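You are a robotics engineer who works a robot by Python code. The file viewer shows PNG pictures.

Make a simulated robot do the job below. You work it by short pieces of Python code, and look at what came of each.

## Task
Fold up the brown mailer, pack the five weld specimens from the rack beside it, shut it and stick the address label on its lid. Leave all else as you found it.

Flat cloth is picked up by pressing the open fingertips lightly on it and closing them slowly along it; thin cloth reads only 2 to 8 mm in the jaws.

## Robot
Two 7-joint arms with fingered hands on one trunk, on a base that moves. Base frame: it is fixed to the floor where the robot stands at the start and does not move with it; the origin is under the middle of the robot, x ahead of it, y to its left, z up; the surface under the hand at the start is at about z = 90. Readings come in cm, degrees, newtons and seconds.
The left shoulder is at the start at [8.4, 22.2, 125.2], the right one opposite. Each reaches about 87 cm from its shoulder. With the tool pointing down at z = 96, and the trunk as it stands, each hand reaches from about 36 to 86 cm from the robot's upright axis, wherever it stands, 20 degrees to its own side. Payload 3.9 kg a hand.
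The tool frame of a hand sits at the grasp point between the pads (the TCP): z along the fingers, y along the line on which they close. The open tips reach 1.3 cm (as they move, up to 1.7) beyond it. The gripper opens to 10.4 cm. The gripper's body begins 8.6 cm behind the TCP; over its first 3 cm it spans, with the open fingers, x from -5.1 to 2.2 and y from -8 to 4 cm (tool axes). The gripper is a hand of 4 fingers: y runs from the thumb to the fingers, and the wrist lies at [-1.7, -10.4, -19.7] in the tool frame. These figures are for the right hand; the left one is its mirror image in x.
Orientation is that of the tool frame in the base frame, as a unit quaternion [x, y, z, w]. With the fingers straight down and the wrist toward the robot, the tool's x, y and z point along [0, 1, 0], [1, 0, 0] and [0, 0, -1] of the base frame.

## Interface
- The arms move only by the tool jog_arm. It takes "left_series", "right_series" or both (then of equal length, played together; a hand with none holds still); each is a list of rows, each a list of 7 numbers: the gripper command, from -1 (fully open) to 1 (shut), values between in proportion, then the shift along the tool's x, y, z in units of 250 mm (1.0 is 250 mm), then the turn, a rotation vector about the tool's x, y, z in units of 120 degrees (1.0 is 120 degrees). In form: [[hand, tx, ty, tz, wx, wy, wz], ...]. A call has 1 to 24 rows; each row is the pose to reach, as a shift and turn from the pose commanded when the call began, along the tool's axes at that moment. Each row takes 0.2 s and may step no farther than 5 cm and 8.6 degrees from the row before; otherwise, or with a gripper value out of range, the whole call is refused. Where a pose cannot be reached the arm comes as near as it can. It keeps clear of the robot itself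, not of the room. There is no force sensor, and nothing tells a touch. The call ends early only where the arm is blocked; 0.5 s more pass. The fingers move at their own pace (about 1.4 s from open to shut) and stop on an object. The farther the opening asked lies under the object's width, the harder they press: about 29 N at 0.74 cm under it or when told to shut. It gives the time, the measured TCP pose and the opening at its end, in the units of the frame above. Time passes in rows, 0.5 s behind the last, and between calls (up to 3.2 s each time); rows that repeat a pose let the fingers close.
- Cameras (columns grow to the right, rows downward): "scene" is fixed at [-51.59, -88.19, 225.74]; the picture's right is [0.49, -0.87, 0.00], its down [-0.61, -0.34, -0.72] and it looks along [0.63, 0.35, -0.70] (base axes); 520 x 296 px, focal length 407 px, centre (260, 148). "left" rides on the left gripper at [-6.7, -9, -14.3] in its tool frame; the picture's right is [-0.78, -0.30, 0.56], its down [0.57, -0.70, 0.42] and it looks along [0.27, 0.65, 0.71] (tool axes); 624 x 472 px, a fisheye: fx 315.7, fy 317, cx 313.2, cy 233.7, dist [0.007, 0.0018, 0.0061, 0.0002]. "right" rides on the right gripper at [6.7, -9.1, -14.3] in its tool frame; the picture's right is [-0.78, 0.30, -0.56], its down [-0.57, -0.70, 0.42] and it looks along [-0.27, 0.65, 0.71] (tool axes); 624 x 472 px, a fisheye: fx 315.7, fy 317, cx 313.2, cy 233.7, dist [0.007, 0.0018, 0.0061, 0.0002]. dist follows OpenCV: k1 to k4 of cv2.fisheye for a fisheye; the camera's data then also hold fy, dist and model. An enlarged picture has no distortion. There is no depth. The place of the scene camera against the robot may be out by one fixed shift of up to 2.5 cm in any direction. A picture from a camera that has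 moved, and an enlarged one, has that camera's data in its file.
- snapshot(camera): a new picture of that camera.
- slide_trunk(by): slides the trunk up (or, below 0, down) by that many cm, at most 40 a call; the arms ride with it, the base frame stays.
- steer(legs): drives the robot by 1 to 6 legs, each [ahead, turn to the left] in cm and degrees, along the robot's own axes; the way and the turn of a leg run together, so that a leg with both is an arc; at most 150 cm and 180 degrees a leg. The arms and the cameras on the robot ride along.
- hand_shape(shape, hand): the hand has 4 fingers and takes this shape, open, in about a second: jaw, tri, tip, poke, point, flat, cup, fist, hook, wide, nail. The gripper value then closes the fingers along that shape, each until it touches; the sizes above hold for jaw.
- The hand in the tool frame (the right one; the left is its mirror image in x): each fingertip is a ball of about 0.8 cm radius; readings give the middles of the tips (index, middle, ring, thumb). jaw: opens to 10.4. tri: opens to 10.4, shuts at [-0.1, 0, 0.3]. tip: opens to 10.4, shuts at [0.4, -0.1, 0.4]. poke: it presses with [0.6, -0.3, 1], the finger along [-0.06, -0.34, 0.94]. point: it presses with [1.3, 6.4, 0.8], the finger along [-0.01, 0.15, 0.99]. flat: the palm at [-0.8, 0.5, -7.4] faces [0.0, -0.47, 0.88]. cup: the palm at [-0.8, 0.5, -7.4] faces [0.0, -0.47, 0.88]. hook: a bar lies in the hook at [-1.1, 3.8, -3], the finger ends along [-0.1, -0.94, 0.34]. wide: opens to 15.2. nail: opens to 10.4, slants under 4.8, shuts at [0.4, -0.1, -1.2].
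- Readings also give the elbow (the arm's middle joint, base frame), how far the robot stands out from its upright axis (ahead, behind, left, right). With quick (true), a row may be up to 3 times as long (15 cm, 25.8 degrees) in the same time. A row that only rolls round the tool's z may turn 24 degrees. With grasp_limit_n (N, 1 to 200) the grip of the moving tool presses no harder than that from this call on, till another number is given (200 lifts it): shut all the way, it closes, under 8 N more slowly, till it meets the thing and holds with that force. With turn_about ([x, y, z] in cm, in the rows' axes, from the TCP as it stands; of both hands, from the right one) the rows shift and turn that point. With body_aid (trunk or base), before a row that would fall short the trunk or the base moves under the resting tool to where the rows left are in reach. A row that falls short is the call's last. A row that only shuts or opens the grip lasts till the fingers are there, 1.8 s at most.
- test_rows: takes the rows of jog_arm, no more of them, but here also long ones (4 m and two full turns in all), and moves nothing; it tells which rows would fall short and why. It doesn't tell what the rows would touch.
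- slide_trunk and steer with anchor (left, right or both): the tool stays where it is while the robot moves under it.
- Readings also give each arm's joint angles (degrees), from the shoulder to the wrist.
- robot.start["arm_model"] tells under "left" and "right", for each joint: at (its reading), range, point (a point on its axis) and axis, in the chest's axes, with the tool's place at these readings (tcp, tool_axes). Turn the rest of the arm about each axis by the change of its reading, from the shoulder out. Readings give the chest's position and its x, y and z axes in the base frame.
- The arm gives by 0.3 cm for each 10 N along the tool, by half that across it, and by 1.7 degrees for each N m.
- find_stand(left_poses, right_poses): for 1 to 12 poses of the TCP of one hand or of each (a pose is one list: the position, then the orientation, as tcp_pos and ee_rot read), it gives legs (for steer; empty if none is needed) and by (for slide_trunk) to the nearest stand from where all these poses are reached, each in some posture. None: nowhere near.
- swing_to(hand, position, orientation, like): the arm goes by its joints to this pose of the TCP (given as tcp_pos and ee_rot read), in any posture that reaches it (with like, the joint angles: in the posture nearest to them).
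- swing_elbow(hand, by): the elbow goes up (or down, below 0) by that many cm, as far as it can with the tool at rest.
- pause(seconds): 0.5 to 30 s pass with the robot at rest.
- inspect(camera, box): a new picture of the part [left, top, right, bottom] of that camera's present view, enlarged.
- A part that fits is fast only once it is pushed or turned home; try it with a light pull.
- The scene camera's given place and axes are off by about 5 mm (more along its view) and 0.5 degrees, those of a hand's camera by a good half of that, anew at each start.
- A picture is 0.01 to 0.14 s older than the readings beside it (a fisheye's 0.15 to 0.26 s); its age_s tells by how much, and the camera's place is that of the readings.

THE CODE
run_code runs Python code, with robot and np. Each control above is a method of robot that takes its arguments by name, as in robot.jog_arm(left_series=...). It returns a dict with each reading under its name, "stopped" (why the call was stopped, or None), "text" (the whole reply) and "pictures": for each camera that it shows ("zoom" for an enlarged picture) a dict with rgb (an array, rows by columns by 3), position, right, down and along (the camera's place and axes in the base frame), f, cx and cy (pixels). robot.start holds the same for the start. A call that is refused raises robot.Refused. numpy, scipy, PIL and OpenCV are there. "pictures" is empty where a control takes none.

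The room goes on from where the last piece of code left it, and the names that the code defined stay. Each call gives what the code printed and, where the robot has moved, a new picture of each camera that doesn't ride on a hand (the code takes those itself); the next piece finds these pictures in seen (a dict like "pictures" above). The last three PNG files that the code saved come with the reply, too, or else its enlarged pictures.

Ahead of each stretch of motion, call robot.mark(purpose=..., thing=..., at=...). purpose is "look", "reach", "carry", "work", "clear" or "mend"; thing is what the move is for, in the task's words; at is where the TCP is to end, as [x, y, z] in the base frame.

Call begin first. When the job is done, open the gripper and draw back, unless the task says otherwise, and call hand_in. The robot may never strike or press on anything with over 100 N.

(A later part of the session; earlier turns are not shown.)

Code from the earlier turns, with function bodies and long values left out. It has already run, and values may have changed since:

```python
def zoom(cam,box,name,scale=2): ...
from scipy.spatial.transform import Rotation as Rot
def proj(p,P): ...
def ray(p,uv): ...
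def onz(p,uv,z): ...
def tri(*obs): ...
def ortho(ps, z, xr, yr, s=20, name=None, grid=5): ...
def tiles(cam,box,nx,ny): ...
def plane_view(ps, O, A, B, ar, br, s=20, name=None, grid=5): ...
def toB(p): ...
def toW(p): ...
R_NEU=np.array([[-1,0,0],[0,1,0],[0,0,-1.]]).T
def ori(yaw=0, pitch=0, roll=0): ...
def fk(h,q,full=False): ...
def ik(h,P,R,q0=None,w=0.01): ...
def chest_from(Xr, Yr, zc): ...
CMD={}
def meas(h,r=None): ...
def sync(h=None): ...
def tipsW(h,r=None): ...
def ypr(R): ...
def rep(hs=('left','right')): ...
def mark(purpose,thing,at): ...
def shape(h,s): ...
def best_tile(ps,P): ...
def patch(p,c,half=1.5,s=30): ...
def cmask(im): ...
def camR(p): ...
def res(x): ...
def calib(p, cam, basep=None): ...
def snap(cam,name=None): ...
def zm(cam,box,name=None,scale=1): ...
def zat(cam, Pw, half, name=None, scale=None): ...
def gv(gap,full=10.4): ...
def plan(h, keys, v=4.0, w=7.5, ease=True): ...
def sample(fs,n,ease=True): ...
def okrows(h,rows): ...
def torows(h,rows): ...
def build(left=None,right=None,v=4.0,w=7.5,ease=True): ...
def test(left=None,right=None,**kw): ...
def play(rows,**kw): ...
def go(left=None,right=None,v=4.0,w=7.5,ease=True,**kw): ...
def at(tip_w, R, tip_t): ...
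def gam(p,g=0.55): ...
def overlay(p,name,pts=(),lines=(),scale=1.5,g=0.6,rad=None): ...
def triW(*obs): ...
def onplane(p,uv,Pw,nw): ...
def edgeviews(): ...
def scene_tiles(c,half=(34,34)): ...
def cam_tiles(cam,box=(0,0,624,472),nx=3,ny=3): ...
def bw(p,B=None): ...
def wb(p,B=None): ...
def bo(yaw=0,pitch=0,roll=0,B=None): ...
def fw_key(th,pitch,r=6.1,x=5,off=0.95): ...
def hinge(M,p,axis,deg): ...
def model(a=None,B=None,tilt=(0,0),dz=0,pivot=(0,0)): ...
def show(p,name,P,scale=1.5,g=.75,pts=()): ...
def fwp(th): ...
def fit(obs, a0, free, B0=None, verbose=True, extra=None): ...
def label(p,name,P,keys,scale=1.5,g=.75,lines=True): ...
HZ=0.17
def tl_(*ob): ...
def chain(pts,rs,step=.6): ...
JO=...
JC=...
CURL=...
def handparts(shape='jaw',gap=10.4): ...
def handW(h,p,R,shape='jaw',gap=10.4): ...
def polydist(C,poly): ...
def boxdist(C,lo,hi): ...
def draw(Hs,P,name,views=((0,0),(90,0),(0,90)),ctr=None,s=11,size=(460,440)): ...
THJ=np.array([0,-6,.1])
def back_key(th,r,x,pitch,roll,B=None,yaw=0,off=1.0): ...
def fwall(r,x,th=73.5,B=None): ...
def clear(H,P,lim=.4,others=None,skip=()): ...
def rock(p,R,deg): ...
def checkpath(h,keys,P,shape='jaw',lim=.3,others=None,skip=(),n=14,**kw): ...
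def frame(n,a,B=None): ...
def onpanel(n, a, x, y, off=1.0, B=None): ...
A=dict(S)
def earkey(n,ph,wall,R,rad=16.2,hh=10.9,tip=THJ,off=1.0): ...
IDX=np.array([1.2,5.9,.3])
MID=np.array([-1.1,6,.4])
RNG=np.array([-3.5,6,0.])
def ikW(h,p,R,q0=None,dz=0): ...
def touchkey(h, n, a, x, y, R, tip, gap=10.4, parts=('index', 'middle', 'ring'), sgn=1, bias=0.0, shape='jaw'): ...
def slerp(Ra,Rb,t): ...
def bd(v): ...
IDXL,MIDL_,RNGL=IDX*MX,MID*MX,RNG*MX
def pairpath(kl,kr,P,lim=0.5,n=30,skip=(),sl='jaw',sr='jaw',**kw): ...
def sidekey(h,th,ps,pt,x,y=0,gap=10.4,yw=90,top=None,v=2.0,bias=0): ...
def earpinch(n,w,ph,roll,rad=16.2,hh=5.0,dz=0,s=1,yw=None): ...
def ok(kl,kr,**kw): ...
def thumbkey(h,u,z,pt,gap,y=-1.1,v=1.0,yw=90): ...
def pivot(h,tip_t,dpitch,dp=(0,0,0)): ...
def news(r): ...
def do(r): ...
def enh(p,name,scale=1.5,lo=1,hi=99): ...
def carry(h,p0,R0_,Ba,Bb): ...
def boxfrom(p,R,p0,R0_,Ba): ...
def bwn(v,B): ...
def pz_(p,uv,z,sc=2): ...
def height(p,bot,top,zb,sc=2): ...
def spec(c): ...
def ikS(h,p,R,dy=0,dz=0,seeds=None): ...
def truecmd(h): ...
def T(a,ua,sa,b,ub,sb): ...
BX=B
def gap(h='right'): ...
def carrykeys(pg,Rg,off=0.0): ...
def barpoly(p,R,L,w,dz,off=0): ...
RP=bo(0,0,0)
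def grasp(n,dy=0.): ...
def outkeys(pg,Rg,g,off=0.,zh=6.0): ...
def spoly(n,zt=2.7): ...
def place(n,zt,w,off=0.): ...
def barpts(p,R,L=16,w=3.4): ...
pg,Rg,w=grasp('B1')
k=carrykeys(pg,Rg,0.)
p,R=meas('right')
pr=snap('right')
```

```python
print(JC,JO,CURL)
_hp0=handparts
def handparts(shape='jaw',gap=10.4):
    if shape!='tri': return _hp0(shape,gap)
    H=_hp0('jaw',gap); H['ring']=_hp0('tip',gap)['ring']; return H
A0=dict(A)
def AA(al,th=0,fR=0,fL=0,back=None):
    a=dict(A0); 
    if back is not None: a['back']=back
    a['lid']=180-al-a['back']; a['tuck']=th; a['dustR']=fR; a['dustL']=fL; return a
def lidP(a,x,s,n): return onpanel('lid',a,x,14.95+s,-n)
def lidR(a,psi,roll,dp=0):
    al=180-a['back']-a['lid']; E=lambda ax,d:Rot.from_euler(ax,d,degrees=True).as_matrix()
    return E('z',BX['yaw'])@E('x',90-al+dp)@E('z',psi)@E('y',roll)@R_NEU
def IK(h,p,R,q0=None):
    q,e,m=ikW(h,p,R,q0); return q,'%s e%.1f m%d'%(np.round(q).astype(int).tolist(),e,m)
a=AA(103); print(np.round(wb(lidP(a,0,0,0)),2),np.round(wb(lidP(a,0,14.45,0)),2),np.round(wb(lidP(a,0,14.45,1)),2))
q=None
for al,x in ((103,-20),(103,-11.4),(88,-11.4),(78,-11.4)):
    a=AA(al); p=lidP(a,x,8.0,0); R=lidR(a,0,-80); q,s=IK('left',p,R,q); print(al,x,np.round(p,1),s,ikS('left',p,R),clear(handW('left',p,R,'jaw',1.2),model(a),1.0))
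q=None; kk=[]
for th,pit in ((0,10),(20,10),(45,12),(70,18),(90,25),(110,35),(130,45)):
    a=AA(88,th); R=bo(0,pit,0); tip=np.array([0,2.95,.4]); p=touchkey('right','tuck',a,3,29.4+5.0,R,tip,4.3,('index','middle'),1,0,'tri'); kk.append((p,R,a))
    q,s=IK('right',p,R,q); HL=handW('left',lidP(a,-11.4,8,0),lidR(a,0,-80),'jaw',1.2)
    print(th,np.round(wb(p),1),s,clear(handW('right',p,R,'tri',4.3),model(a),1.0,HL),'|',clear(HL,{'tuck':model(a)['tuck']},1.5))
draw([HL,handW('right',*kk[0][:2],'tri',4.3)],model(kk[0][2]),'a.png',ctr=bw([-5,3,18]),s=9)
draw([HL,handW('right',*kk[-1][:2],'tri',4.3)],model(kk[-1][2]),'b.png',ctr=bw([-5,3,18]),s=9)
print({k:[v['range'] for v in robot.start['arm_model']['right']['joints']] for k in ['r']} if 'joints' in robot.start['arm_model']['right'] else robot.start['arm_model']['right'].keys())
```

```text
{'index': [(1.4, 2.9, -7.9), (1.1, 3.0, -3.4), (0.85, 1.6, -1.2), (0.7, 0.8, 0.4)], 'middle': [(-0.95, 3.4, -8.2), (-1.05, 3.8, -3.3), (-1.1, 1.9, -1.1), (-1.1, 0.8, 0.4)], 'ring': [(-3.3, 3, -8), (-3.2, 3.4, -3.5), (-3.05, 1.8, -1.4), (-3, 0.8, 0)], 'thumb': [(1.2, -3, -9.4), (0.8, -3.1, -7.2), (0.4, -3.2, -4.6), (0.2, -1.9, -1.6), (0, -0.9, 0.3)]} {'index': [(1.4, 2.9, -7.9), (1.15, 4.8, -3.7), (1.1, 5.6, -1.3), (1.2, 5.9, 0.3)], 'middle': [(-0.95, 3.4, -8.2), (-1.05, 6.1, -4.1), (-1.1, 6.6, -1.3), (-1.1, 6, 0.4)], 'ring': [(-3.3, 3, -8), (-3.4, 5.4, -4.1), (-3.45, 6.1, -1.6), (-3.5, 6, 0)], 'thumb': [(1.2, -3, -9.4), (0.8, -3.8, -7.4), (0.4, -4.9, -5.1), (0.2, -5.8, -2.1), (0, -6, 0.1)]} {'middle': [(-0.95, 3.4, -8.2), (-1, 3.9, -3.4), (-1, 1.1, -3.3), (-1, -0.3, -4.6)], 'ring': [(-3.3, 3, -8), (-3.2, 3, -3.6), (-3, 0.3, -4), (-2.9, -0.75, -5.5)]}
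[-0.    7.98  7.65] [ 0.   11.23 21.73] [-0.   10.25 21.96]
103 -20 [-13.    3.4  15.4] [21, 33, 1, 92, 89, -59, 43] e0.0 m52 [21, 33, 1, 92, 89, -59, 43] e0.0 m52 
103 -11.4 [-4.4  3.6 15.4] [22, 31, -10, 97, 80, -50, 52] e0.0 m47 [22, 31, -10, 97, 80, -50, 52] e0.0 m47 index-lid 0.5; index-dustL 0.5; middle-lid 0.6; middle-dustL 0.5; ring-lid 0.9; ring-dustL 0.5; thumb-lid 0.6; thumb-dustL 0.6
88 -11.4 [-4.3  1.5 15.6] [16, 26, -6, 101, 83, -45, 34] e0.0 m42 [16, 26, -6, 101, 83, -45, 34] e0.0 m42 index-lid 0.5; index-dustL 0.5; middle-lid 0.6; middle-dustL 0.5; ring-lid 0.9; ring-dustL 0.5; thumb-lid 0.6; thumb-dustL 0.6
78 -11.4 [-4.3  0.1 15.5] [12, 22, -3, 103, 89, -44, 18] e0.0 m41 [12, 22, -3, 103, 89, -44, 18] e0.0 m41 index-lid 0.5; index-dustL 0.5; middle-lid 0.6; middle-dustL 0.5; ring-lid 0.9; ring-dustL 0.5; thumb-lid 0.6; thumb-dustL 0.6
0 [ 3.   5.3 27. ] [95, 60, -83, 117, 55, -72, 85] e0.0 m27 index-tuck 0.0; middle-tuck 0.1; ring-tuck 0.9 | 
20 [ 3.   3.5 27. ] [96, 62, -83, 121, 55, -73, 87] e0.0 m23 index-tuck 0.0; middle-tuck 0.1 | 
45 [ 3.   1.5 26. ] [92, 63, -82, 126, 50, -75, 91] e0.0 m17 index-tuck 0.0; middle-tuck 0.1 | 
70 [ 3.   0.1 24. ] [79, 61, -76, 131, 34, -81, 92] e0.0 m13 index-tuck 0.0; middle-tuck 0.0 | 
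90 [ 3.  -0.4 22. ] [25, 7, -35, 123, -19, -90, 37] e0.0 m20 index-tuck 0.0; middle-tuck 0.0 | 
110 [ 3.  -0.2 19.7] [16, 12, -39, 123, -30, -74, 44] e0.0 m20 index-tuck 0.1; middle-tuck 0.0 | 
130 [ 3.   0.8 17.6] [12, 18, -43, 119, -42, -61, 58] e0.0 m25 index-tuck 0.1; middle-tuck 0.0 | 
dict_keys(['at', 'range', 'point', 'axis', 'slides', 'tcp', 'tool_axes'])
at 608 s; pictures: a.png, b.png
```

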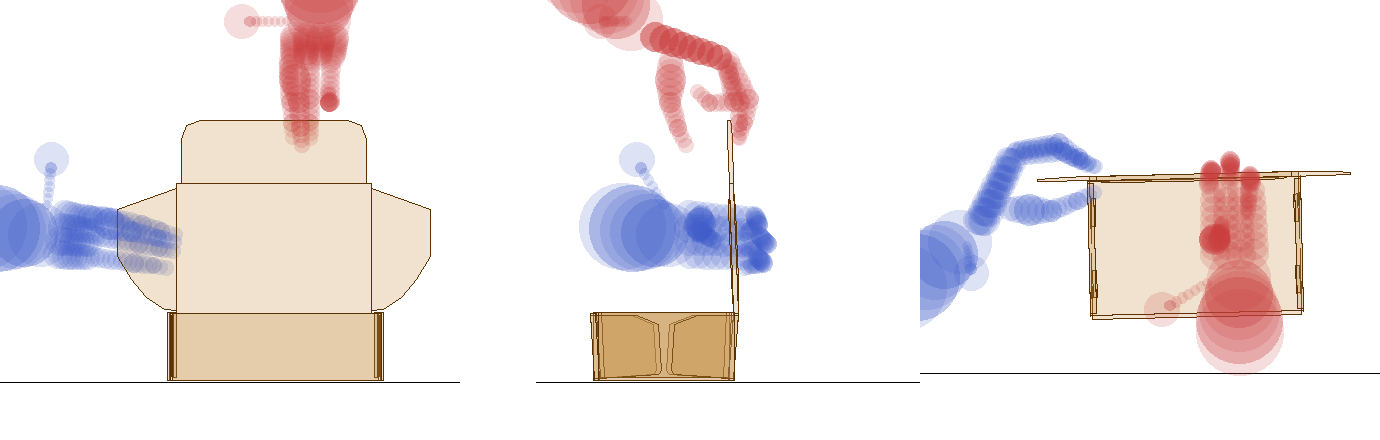

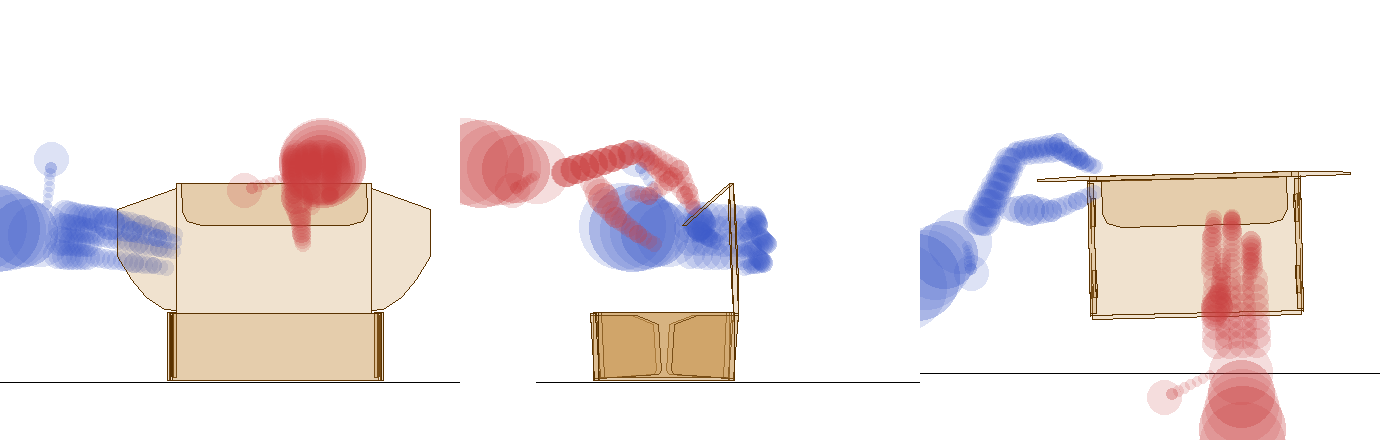

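```python
print(robot.start['arm_model']['right']['range'])
q=None; CRE=[]
for th,pit in ((0,10),(20,10),(45,10),(70,12),(90,16),(110,24),(130,32)):
    a=AA(100,th); R=bo(0,pit,0); tip=np.array([0,2.95,.4]); p=touchkey('right','tuck',a,1,29.4+5.0,R,tip,4.3,('index','middle'),1,0,'tri'); CRE.append((p,R,a))
    q,s=IK('right',p,R,q); HL=handW('left',lidP(a,-11.4,8,0),lidR(a,0,-80),'jaw',1.2)
    print(th,np.round(wb(p),1),s,clear(handW('right',p,R,'tri',4.3),model(a),1.0,HL),'|',clear(HL,{'tuck':model(a)['tuck']},1.5))
def thumbtip(g): return np.array([0,-(.9+g/10.4*5.1),.25])
def flapkey(h,a,psi,g,d=5.0,s=8.5,roll=80,dp=0,bias=0.):
    sg=1 if h=='right' else -1; R=lidR(a,sg*psi,sg*roll,dp); n='dustR' if sg>0 else 'dustL'
    return touchkey(h,n,a,sg*(10.8+d),14.95+s,R,thumbtip(g),g,('thumb','thenar'),1,bias,'tri' if sg>0 else 'jaw'),R
G=4.8
for h in ('right','left'):
  q=None if h=='left' else [20,30,-20,90,90,-60,40]
  for al,ph,psi,d in ((80,0,0,4.5),(80,25,3,4.7),(80,50,10,4.8),(80,75,20,4.7),(80,92,27,4.5),(60,92,27,4.5),(45,92,27,4.5)):
    a=AA(al,58,ph if h=='right' else 92,ph if h=='left' else 0); p,R=flapkey(h,a,psi,G,d); q,s=IK(h,p,R,q)
    print(h,al,ph,np.round(wb(p),1),s,clear(handW(h,p,R,'tri' if h=='right' else 'jaw',G),model(a),1.0))
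```

```text
[[-66.0, 170.0], [-23.0, 147.0], [-147.0, 147.0], [2.0, 144.0], [-164.0, 164.0], [-115.0, 115.0], [-172.0, 172.0]]
0 [ 1.   9.8 26.4] [94, 52, -83, 105, 55, -70, 82] e0.0 m39 index-tuck 0.0; middle-tuck 0.5; ring-tuck 0.6 | 
20 [ 1.   7.6 26.9] [96, 54, -84, 110, 55, -71, 84] e0.0 m34 index-tuck 0.0; middle-tuck 0.1 | 
45 [ 1.   5.4 26.4] [96, 56, -85, 115, 55, -72, 87] e0.0 m29 index-tuck 0.0; middle-tuck 0.1 | 
70 [ 1.   3.6 25. ] [93, 57, -84, 120, 49, -74, 91] e0.0 m24 index-tuck 0.0; middle-tuck 0.0 | 
90 [ 1.   2.8 23.2] [87, 57, -83, 123, 38, -76, 94] e0.0 m20 index-tuck 0.0; middle-tuck 0.0 | 
110 [ 1.   2.5 21.1] [71, 53, -76, 125, 19, -82, 93] e0.0 m19 index-tuck 0.1; middle-tuck 0.0 | 
130 [ 1.  3. 19.] [25, 14, -41, 116, -24, -77, 49] e0.0 m28 index-tuck 0.1; middle-tuck 0.0 | 
right 80 0 [15.5 11.2 16.9] [26, 22, 8, 83, 93, -59, 12] e0.0 m44 thumb-dustR 0.0
right 80 25 [15.5  8.6 16.4] [23, 23, 8, 87, 95, -62, 12] e0.0 m45 thumb-dustR 0.0
right 80 50 [14.2  6.6 16.1] [24, 25, 6, 86, 100, -67, 9] e0.0 m47 thumb-dustR 0.0
right 80 75 [12.   5.3 15.9] [28, 27, 2, 80, 105, -74, 6] e0.0 m41 index-lid 0.7; index-dustR 0.8; middle-lid 0.9; middle-dustR 0.9; thumb-dustR 0.0
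right 80 92 [10.3  5.  15.8] [34, 28, -3, 74, 109, -78, 2] e0.0 m37 index-lid 0.2; middle-lid 0.3; thumb-dustR 0.0
right 60 92 [10.3  2.4 14.3] [26, 26, 1, 82, 109, -77, -17] e0.0 m38 index-lid 0.2; middle-lid 0.3; thumb-dustR 0.0
right 45 92 [10.3  0.9 12.6] [22, 24, 3, 84, 111, -77, -33] e0.0 m37 index-lid 0.2; middle-lid 0.3; thumb-dustR 0.0
left 80 0 [-15.5  11.2  16.9] [22, 22, 4, 90, 90, -52, 17] e0.0 m44 thumb-dustL 0.0
left 80 25 [-15.5   8.6  16.4] [18, 22, 5, 94, 92, -55, 16] e0.0 m45 thumb-dustL 0.0
left 80 50 [-14.2   6.6  16.1] [19, 23, 4, 93, 96, -61, 13] e0.0 m46 thumb-dustL 0.0
left 80 75 [-12.    5.3  15.9] [24, 25, 1, 87, 101, -68, 10] e0.0 m46 index-lid 0.7; index-dustL 0.8; middle-lid 0.9; middle-dustL 0.9; thumb-dustL 0.0
left 80 92 [-10.3   5.   15.8] [29, 26, -2, 81, 105, -73, 7] e0.0 m42 index-lid 0.2; middle-lid 0.3; ring-lid 0.7; thumb-dustL 0.0
left 60 92 [-10.3   2.4  14.3] [23, 23, 0, 89, 105, -71, -13] e0.0 m43 index-lid 0.2; middle-lid 0.3; ring-lid 0.7; thumb-dustL 0.0
left 45 92 [-10.3   0.9  12.6] [19, 21, 2, 91, 107, -72, -30] e0.0 m43 index-lid 0.2; middle-lid 0.3; ring-lid 0.7; thumb-dustL 0.0
at 608 s; pictures: none, as the robot has not moved
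```

```python
a=AA(103); Pm=model(a)
RL=lidR(a,0,-80); pl0=lidP(a,-20.3,8.0,0)
kl=[(pl0+[-2,-1,0],slerp(CMD['left'][1],RL,.75),gv(1.3)),(pl0,RL,gv(1.3))]
R10=bo(0,10,0)
kr=[(bw([0,.2,9]),RP,None,3.0),(bw([.5,2.0,22]),bo(0,5,0)),(bw([1,6,30.2]),R10),(bw([1,11.8,30.6]),R10)]
pairpath(kl,kr,Pm,.8,40,sr='tri')
ok(kl,kr)
mark('reach','lid tuck flap of the mailer',kr[-1][0])
go(kl,kr)
rep()
pl=snap('left'); show(pl,'a.png',Pm)
pr=snap('right'); show(pr,'b.png',Pm)
zs=zat('scene',bw([-3,6,17]),20,'c.png'); show(zs,'c.png',Pm,2)
```

```text
left tcp [-13.26   3.42  15.54] ypr [  1.4 -12.6 -80.1] dev [0.   0.03 0.09] 0.4 gap 1.26 jaw
   tips(tool) [[-0.79, 1.41, 0.42], [1.13, 1.41, 0.36], [3.11, 1.54, 0.07], [-0.02, -1.56, 0.34]] 
   tips(W) [[-12.75, 4.97, 15.92], [-13.13, 4.55, 14.08], [-13.75, 4.24, 12.2], [-12.89, 1.9, 15.84]] 
   q [32.7, 64.5, -32.7, 89.3, 132.7, -34.4, 28.3] elbow [-40. -41.  26.]
right tcp [ 8.01  5.97 30.6 ] ypr [ 1.2 10.1 -0.3] dev [ 0.03  0.05 -0.  ] 0.3 gap 4.28 tri
   tips(tool) [[0.9, 2.97, 0.39], [-1.12, 2.85, 0.46], [-3.05, -0.68, -5.46], [-0.08, -2.99, 0.24]] 
   tips(W) [[7.05, 8.94, 30.73], [9.07, 8.88, 30.65], [11.07, 4.41, 35.87], [8.16, 3.07, 29.84]] 
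   q [78.5, 39.5, -55.3, 95.4, 44.4, -85.1, 64.4] elbow [ 37. -26.  35.]
at 612 s; pictures: scene, a.png, b.png, c.png
```

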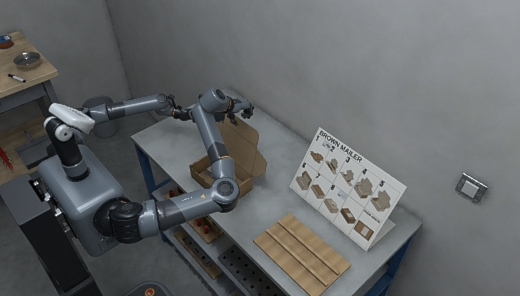

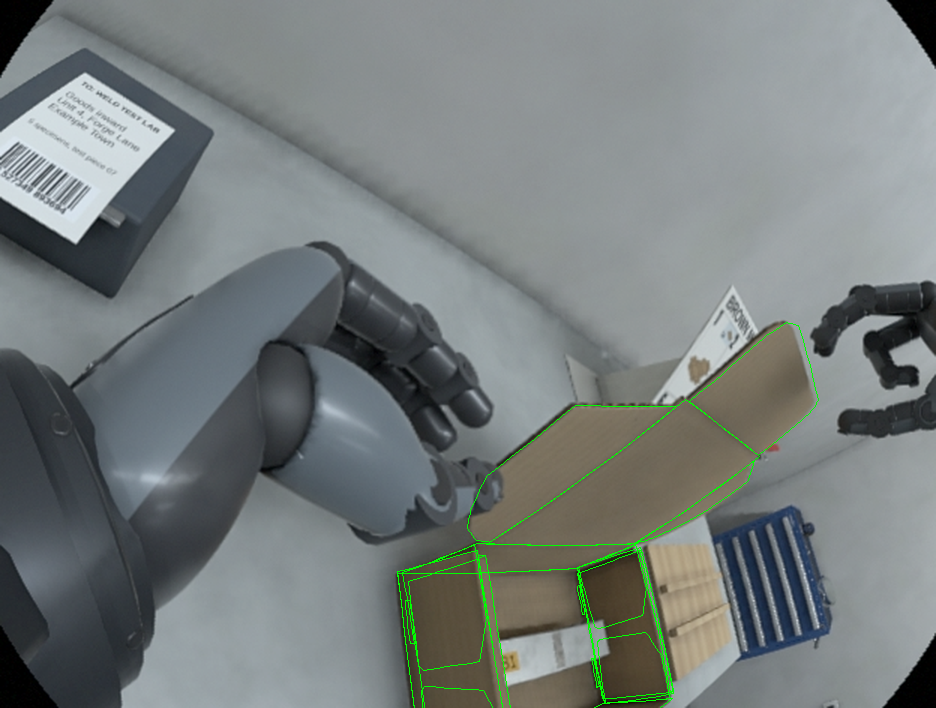

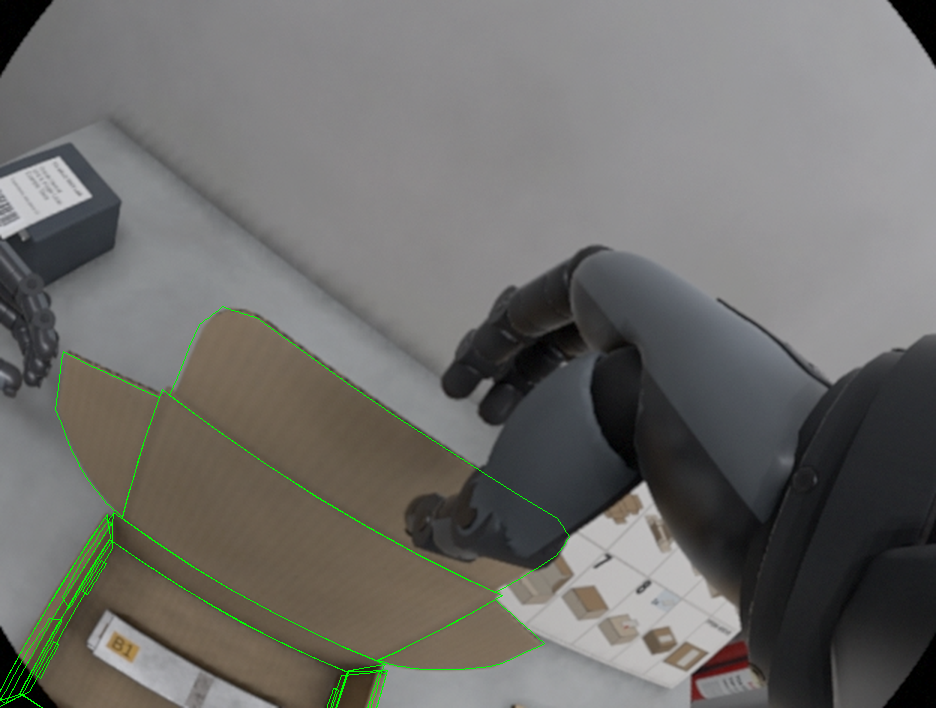

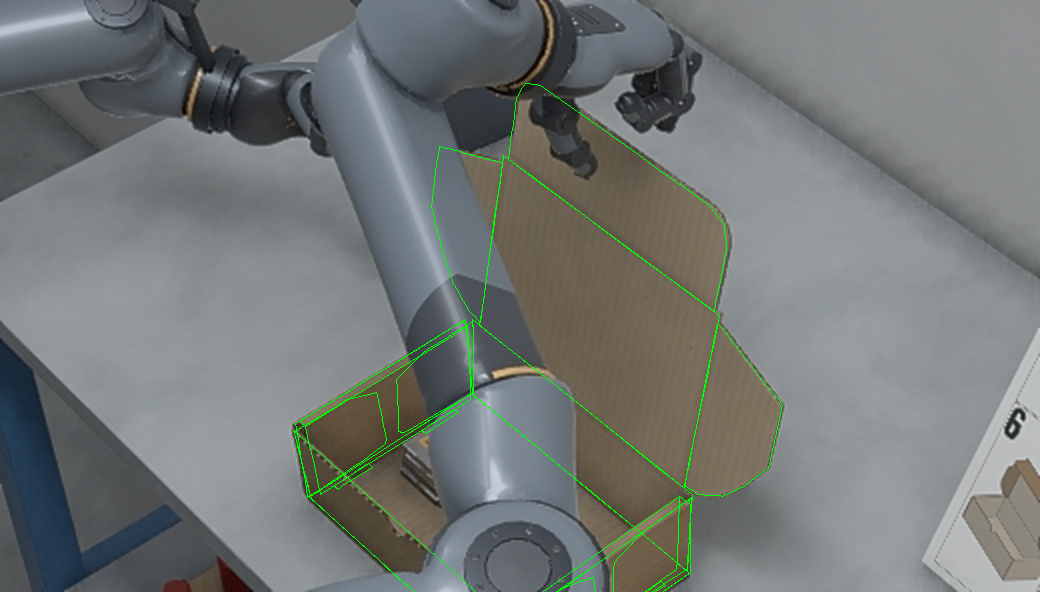

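```python
PL_lab1=pl; PR_lab1=pr
pl1=lidP(AA(103),-11.3,8.0,-0.1)
kl=[(pl1,RL,None,2.5)]; kr=[(bw([1,11.4,26.7]),R10,None,2.0)]
pairpath(kl,kr,Pm,.15,20,sr='tri'); ok(kl,kr)
mark('reach','lid tuck flap of the mailer',kr[-1][0])
go(kl,kr)
rep()
kr=[(p,R,None,1.3) for p,R,a in CRE[1:5]]
ok(None,kr)
mark('work','fold the lid tuck flap',kr[-1][0])
go(None,kr)
rep()
Pm=model(AA(100,90))
pl=snap('left'); show(pl,'a.png',Pm)
pr=snap('right'); show(pr,'b.png',Pm)
zs=zat('scene',bw([-3,6,17]),20,'c.png'); show(zs,'c.png',Pm,2)
```

```text
left tcp [-4.18  3.79 15.42] ypr [  1.3 -12.7 -80. ] dev [ 0.09  0.09 -0.  ] 0.3 gap 1.26 jaw
   tips(tool) [[-0.79, 1.41, 0.42], [1.13, 1.41, 0.36], [3.11, 1.54, 0.07], [-0.02, -1.56, 0.34]] 
   tips(W) [[-3.67, 5.34, 15.8], [-4.05, 4.91, 13.96], [-4.67, 4.61, 12.08], [-3.81, 2.27, 15.73]] 
   q [42.2, 62.4, -47.2, 96.0, 124.4, -20.3, 40.2] elbow [-39. -38.  27.]
right tcp [ 7.94  5.56 26.67] ypr [ 1.2 10.2 -0.2] dev [-0.05  0.03 -0.03] 0.4 gap 4.28 tri
   tips(tool) [[0.9, 2.97, 0.39], [-1.12, 2.85, 0.46], [-3.05, -0.68, -5.46], [-0.08, -2.99, 0.24]] 
   tips(W) [[6.98, 8.53, 26.81], [9.0, 8.46, 26.73], [11.0, 3.98, 31.94], [8.09, 2.66, 25.9]] 
   q [74.3, 39.8, -57.1, 98.0, 40.6, -83.1, 66.9] elbow [ 38. -26.  33.]
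left tcp [-4.14  3.22 15.41] ypr [  1.1 -12.6 -80.2] dev [ 0.13 -0.48 -0.01] 0.5 gap 1.32 jaw
   tips(tool) [[-0.79, 1.41, 0.42], [1.13, 1.41, 0.36], [3.11, 1.54, 0.07], [0.09, -1.72, 0.26]] 
   tips(W) [[-3.62, 4.76, 15.79], [-4.0, 4.34, 13.96], [-4.61, 4.04, 12.07], [-3.86, 1.52, 15.66]] 
   q [42.3, 62.7, -47.5, 96.6, 124.3, -20.0, 40.5] elbow [-39. -38.  27.]
right tcp [ 8.2  -3.44 24.17] ypr [ 1.2 17.5 -0.4] dev [ 0.   -0.34  0.94] 1.6 gap 4.43 tri
   tips(tool) [[1.04, 3.04, 0.27], [-1.12, 2.85, 0.46], [-2.98, -0.67, -5.46], [-0.08, -2.99, 0.24]] 
   tips(W) [[7.1, -0.48, 24.82], [9.26, -0.56, 24.6], [11.19, -5.66, 29.2], [8.34, -6.21, 23.04]] 
   q [66.4, 47.4, -60.9, 121.5, 28.1, -88.8, 79.9] elbow [ 42. -29.  31.]
at 616 s; pictures: scene, a.png, b.png, c.png
```

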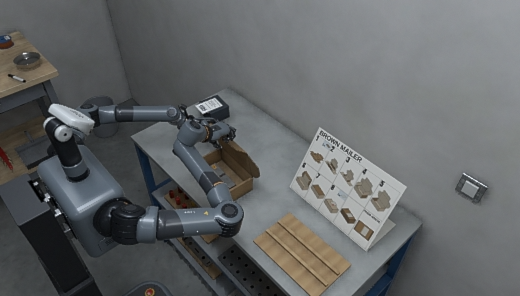

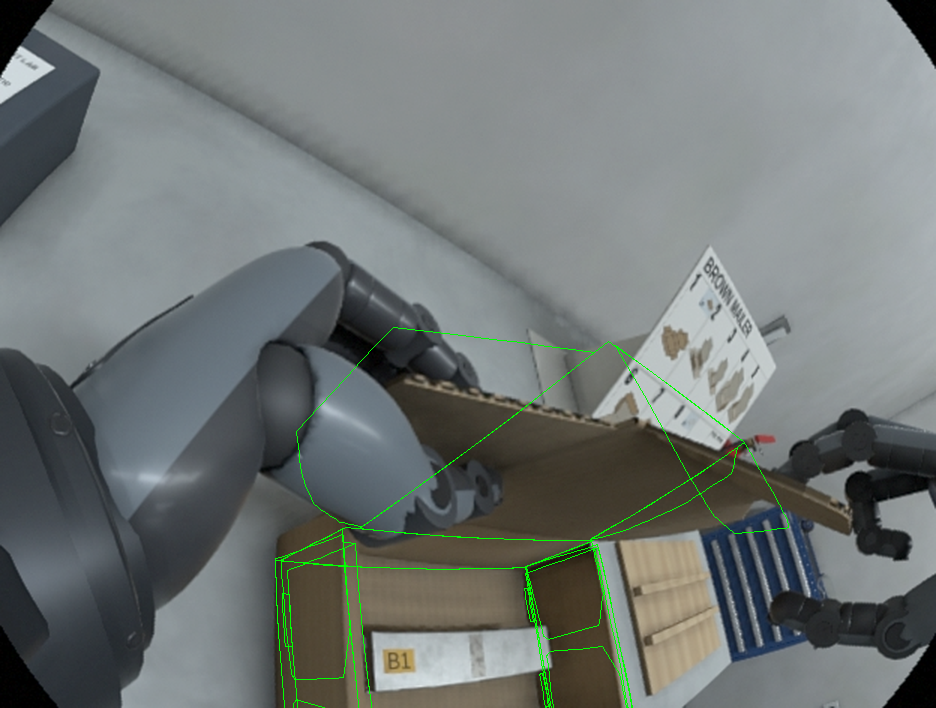

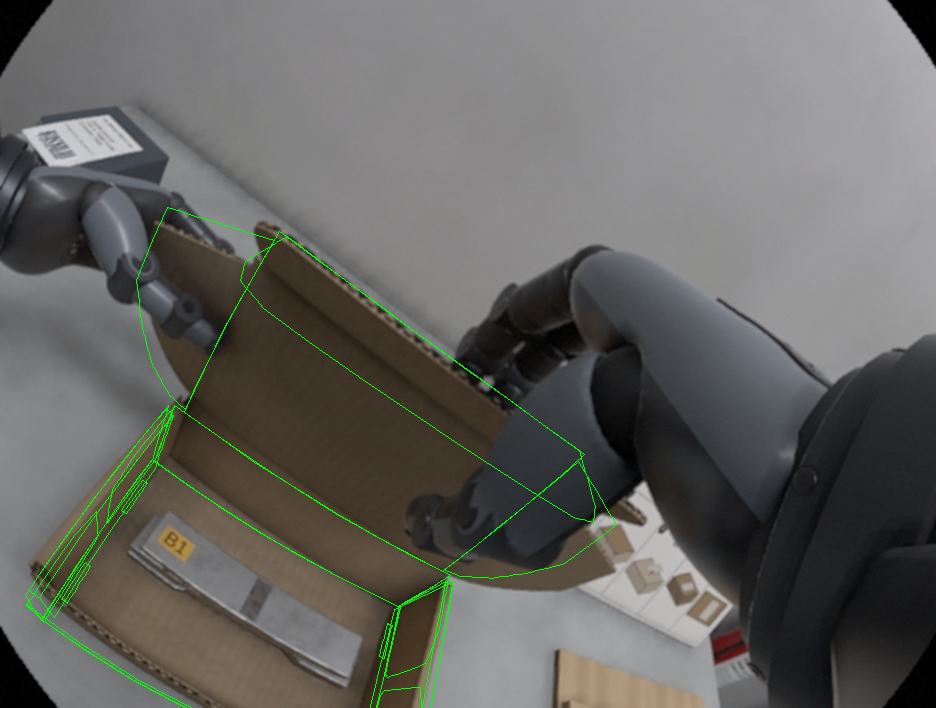

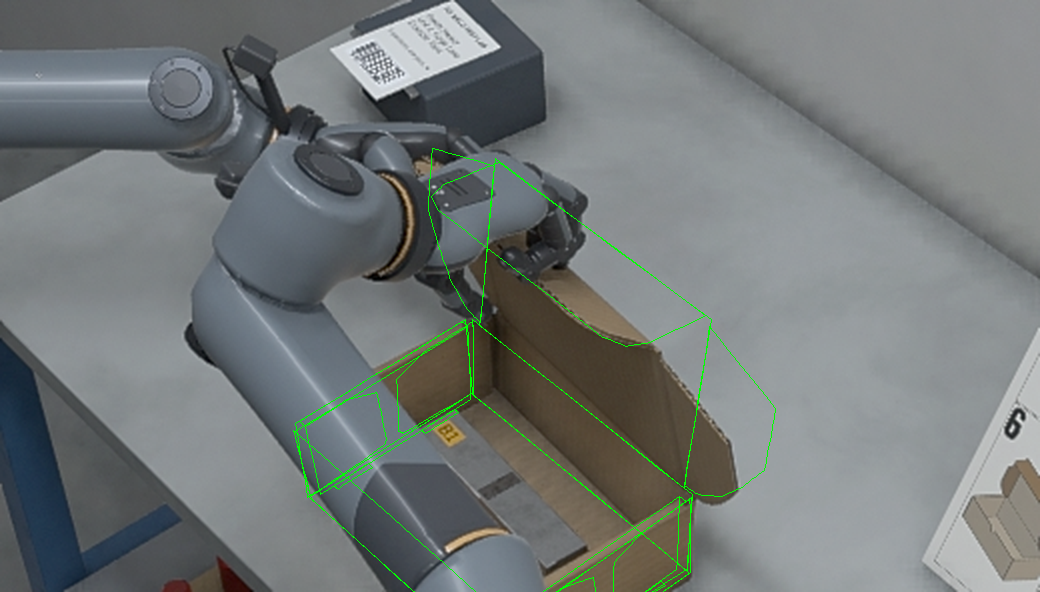

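```python
show(pl,'a.png',{},g=.6); show(pr,'b.png',{},g=.6)
zs=zat('scene',bw([2,4,12]),15,'c.png'); show(zs,'c.png',{},2,g=.7)
```

```text
at 616 s; pictures: a.png, b.png, c.png
```

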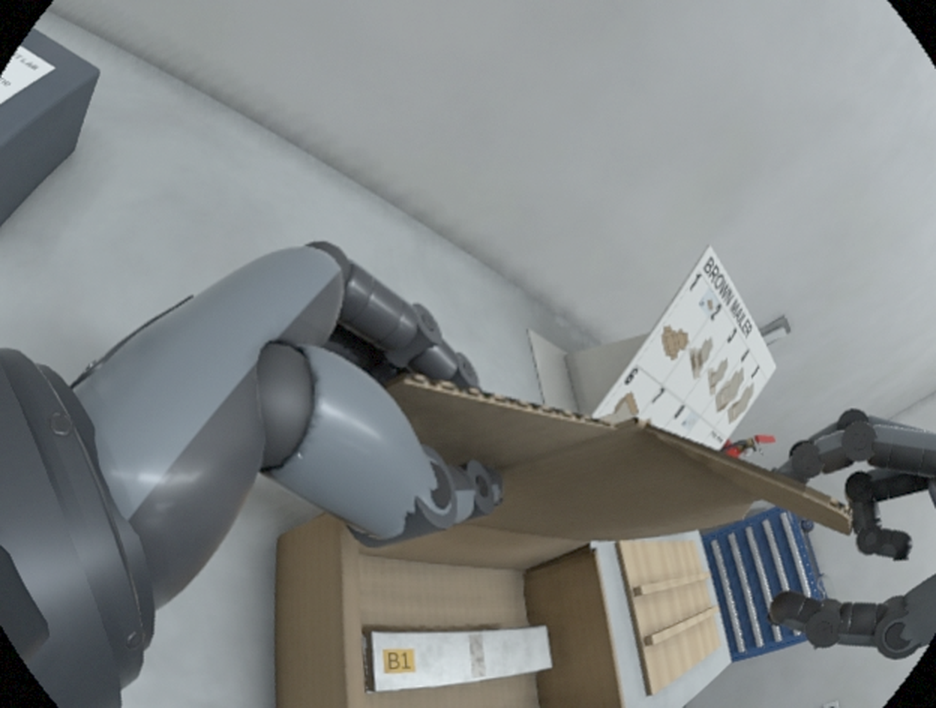

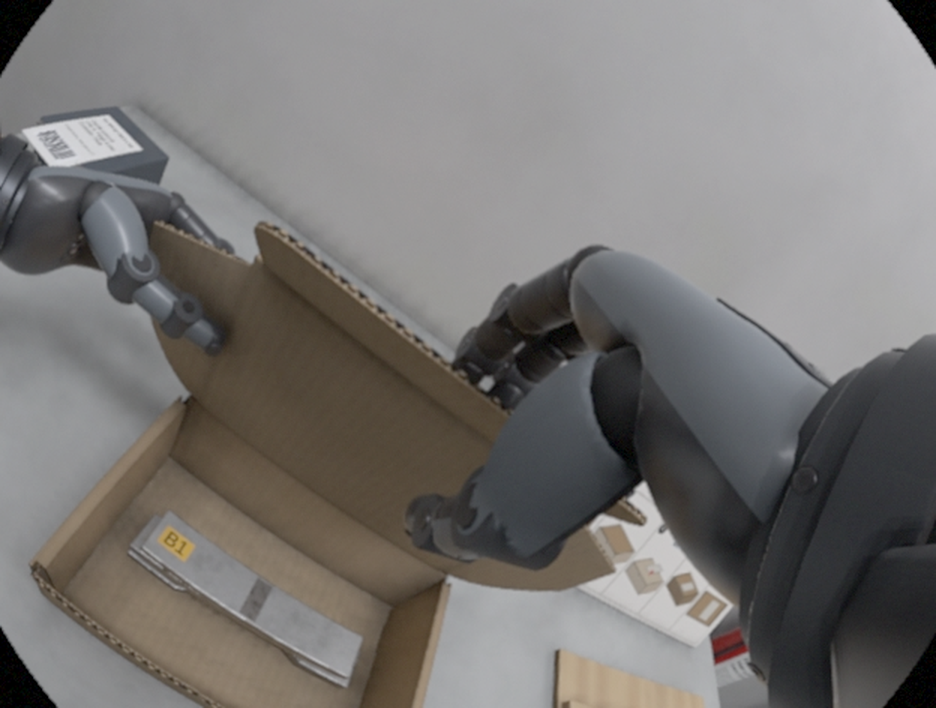

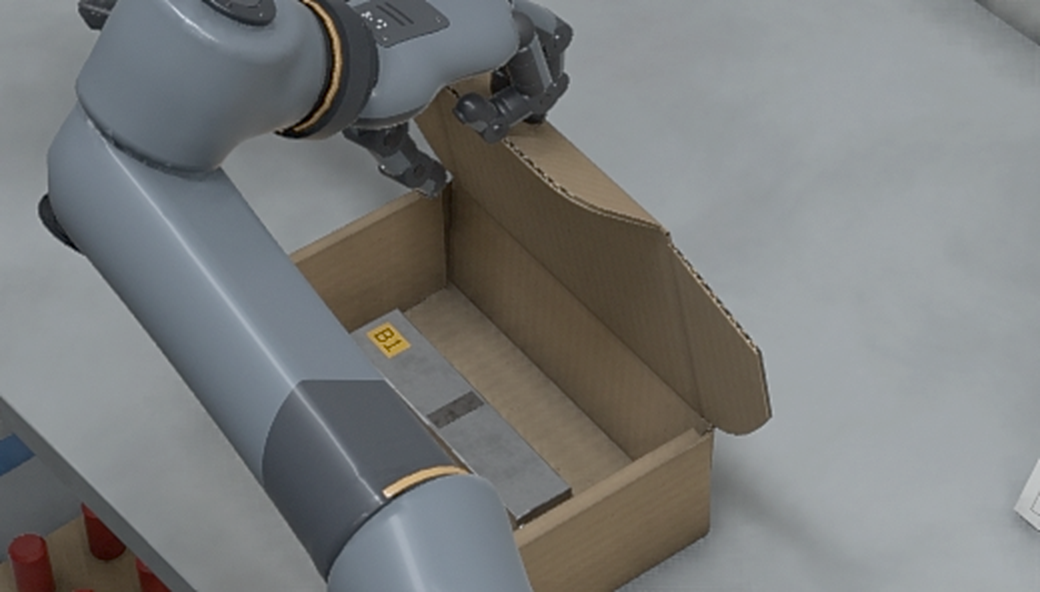

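```python
obs=[(pr,1.5,'dustL',5,(158,222)),(pr,1.5,'dustL',6,(250,262)),(pr,1.5,'dustR',5,(614,572)),(pr,1.5,'dustR',4,(572,589)),(pr,1.5,'base',3,(172,457)),(pr,1.5,'base',2,(390,605)),(pr,1.5,'back',2,(444,575)),(pr,1.5,'back',3,(189,397)),(pr,1.5,'front',3,(33,569)),
(pl,1.5,'dustL',5,(410,377)),(pl,1.5,'base',2,(526,569)),(pl,1.5,'tuck',0,(640,422)),(pl,1.5,'tuck',5,(852,520)),(pl,1.5,'back',2,(592,541)),
(zs,2,'dustR',5,(759,352)),(zs,2,'dustR',4,(770,415)),(zs,2,'tuck',1,(665,230)),(zs,2,'base',3,(449,284)),(zs,2,'sideR',3,(711,529)),(zs,2,'sideR',2,(713,430)),(zs,2,'tuck',3,(553,186))]
S,B,P=fit(obs,AA(85,40),['cx','cy','yaw','back','lid','tuck','dustL','dustR'])
print('alpha',180-S['back']-S['lid'])
show(pl,'a.png',P); show(pr,'b.png',P); show(zs,'c.png',P,2)
for h in ('left','right'):
    Fm=np.linalg.inv(frame('lid' if h=='left' else 'tuck',S,B)); print(h,np.round([(Fm@np.r_[t,1])[:3]-[0,14.95 if h=='left' else 29.4,HZ] for t in tipsW(h)],2))
```

```text
{'cx': 6.93, 'cy': -5.13, 'yaw': -2.6, 'back': 85.64, 'lid': 11.97, 'tuck': 39.01, 'dustL': -0.9, 'dustR': 0.67} res [0.37 0.06 0.62 0.49 0.92 1.09 0.69 0.31 0.18 0.12 0.16 0.21 0.24 0.27
 0.18 0.1  0.17 0.58 0.14 0.21 1.14]
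alpha 82.38965973659494
left [[-10.99   7.89  -2.44]
 [-11.35   6.13  -1.77]
 [-11.95   4.3   -1.2 ]
 [-11.09   8.18   0.8 ]]
right [[-0.05  3.01 -1.07]
 [ 2.12  2.85 -0.92]
 [ 4.27  9.65 -0.82]
 [ 1.46  5.92  4.12]]
at 616 s; pictures: a.png, b.png, c.png
```

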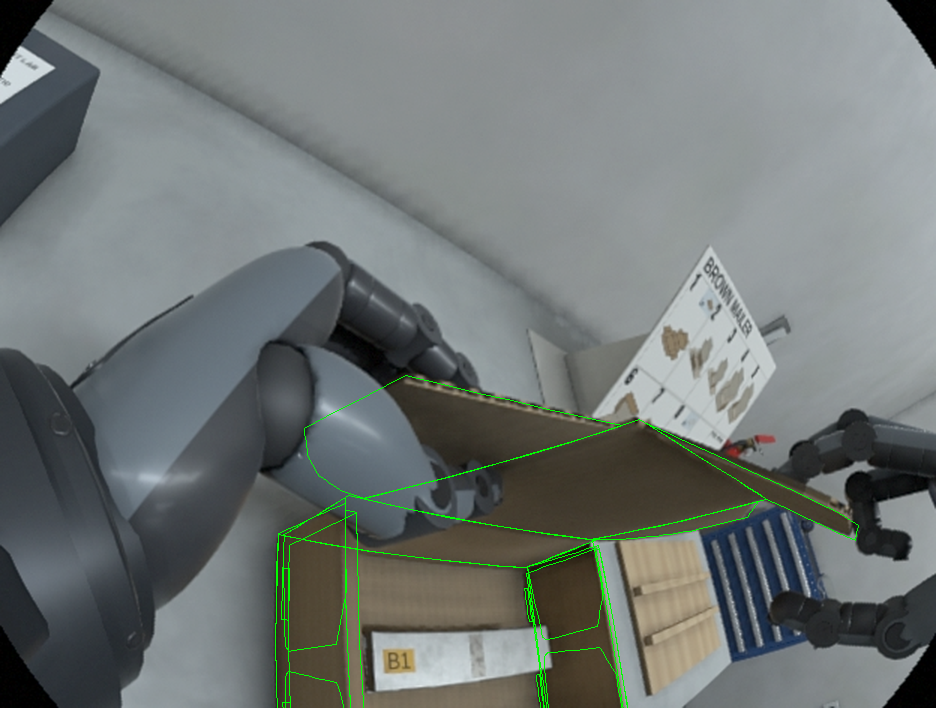

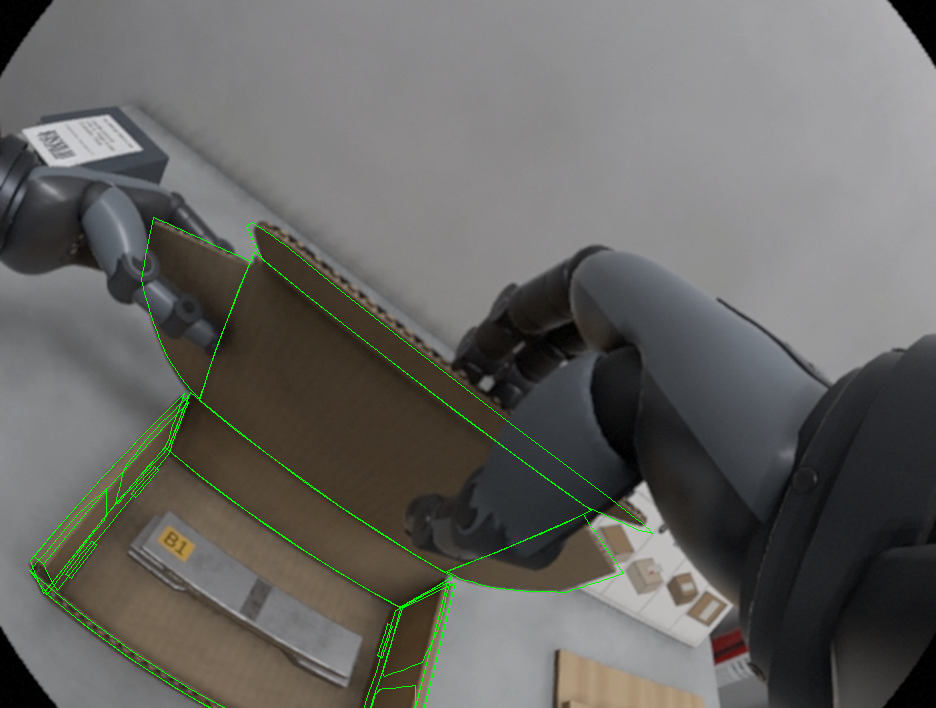

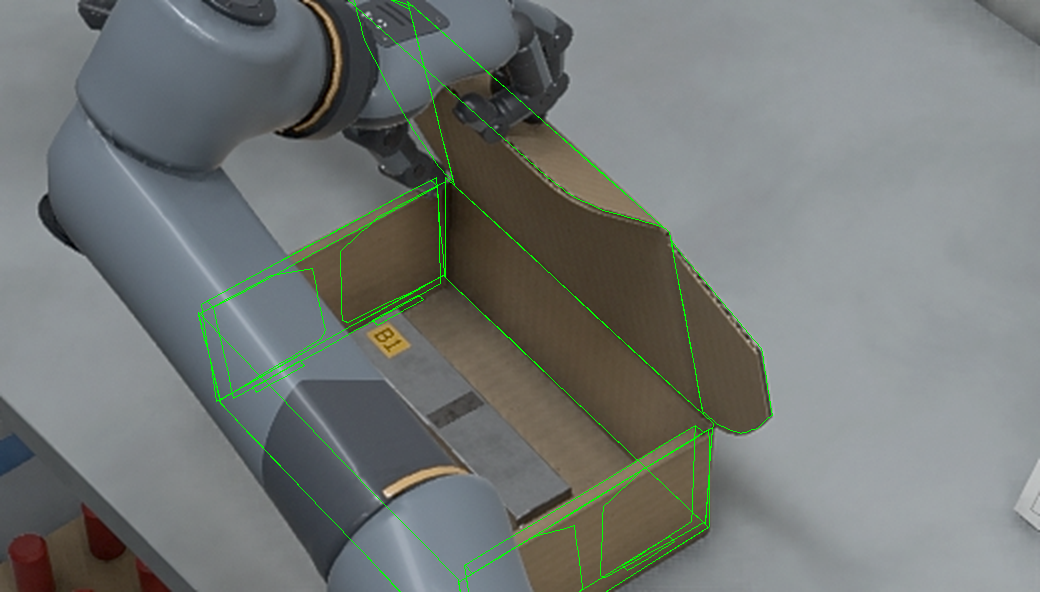

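```python
p,R=meas('right')
print(clear(handW('right',p,R,'tri',4.3),P,1.0))
z1=zat('left',p+[0,1,1.5],6,'a.png'); show(z1,'a.png',{},1.5,.55)
z2=zat('scene',p+[0,1,1.5],6,'b.png'); show(z2,'b.png',{},2,.6)
z3=zat('right',p+[1,2,0],7,'c.png'); show(z3,'c.png',{},1.5,.6)
```

```text
index-tuck 0.0; middle-tuck 0.1; ring-tuck 0.3
at 616 s; pictures: a.png, b.png, c.png
```

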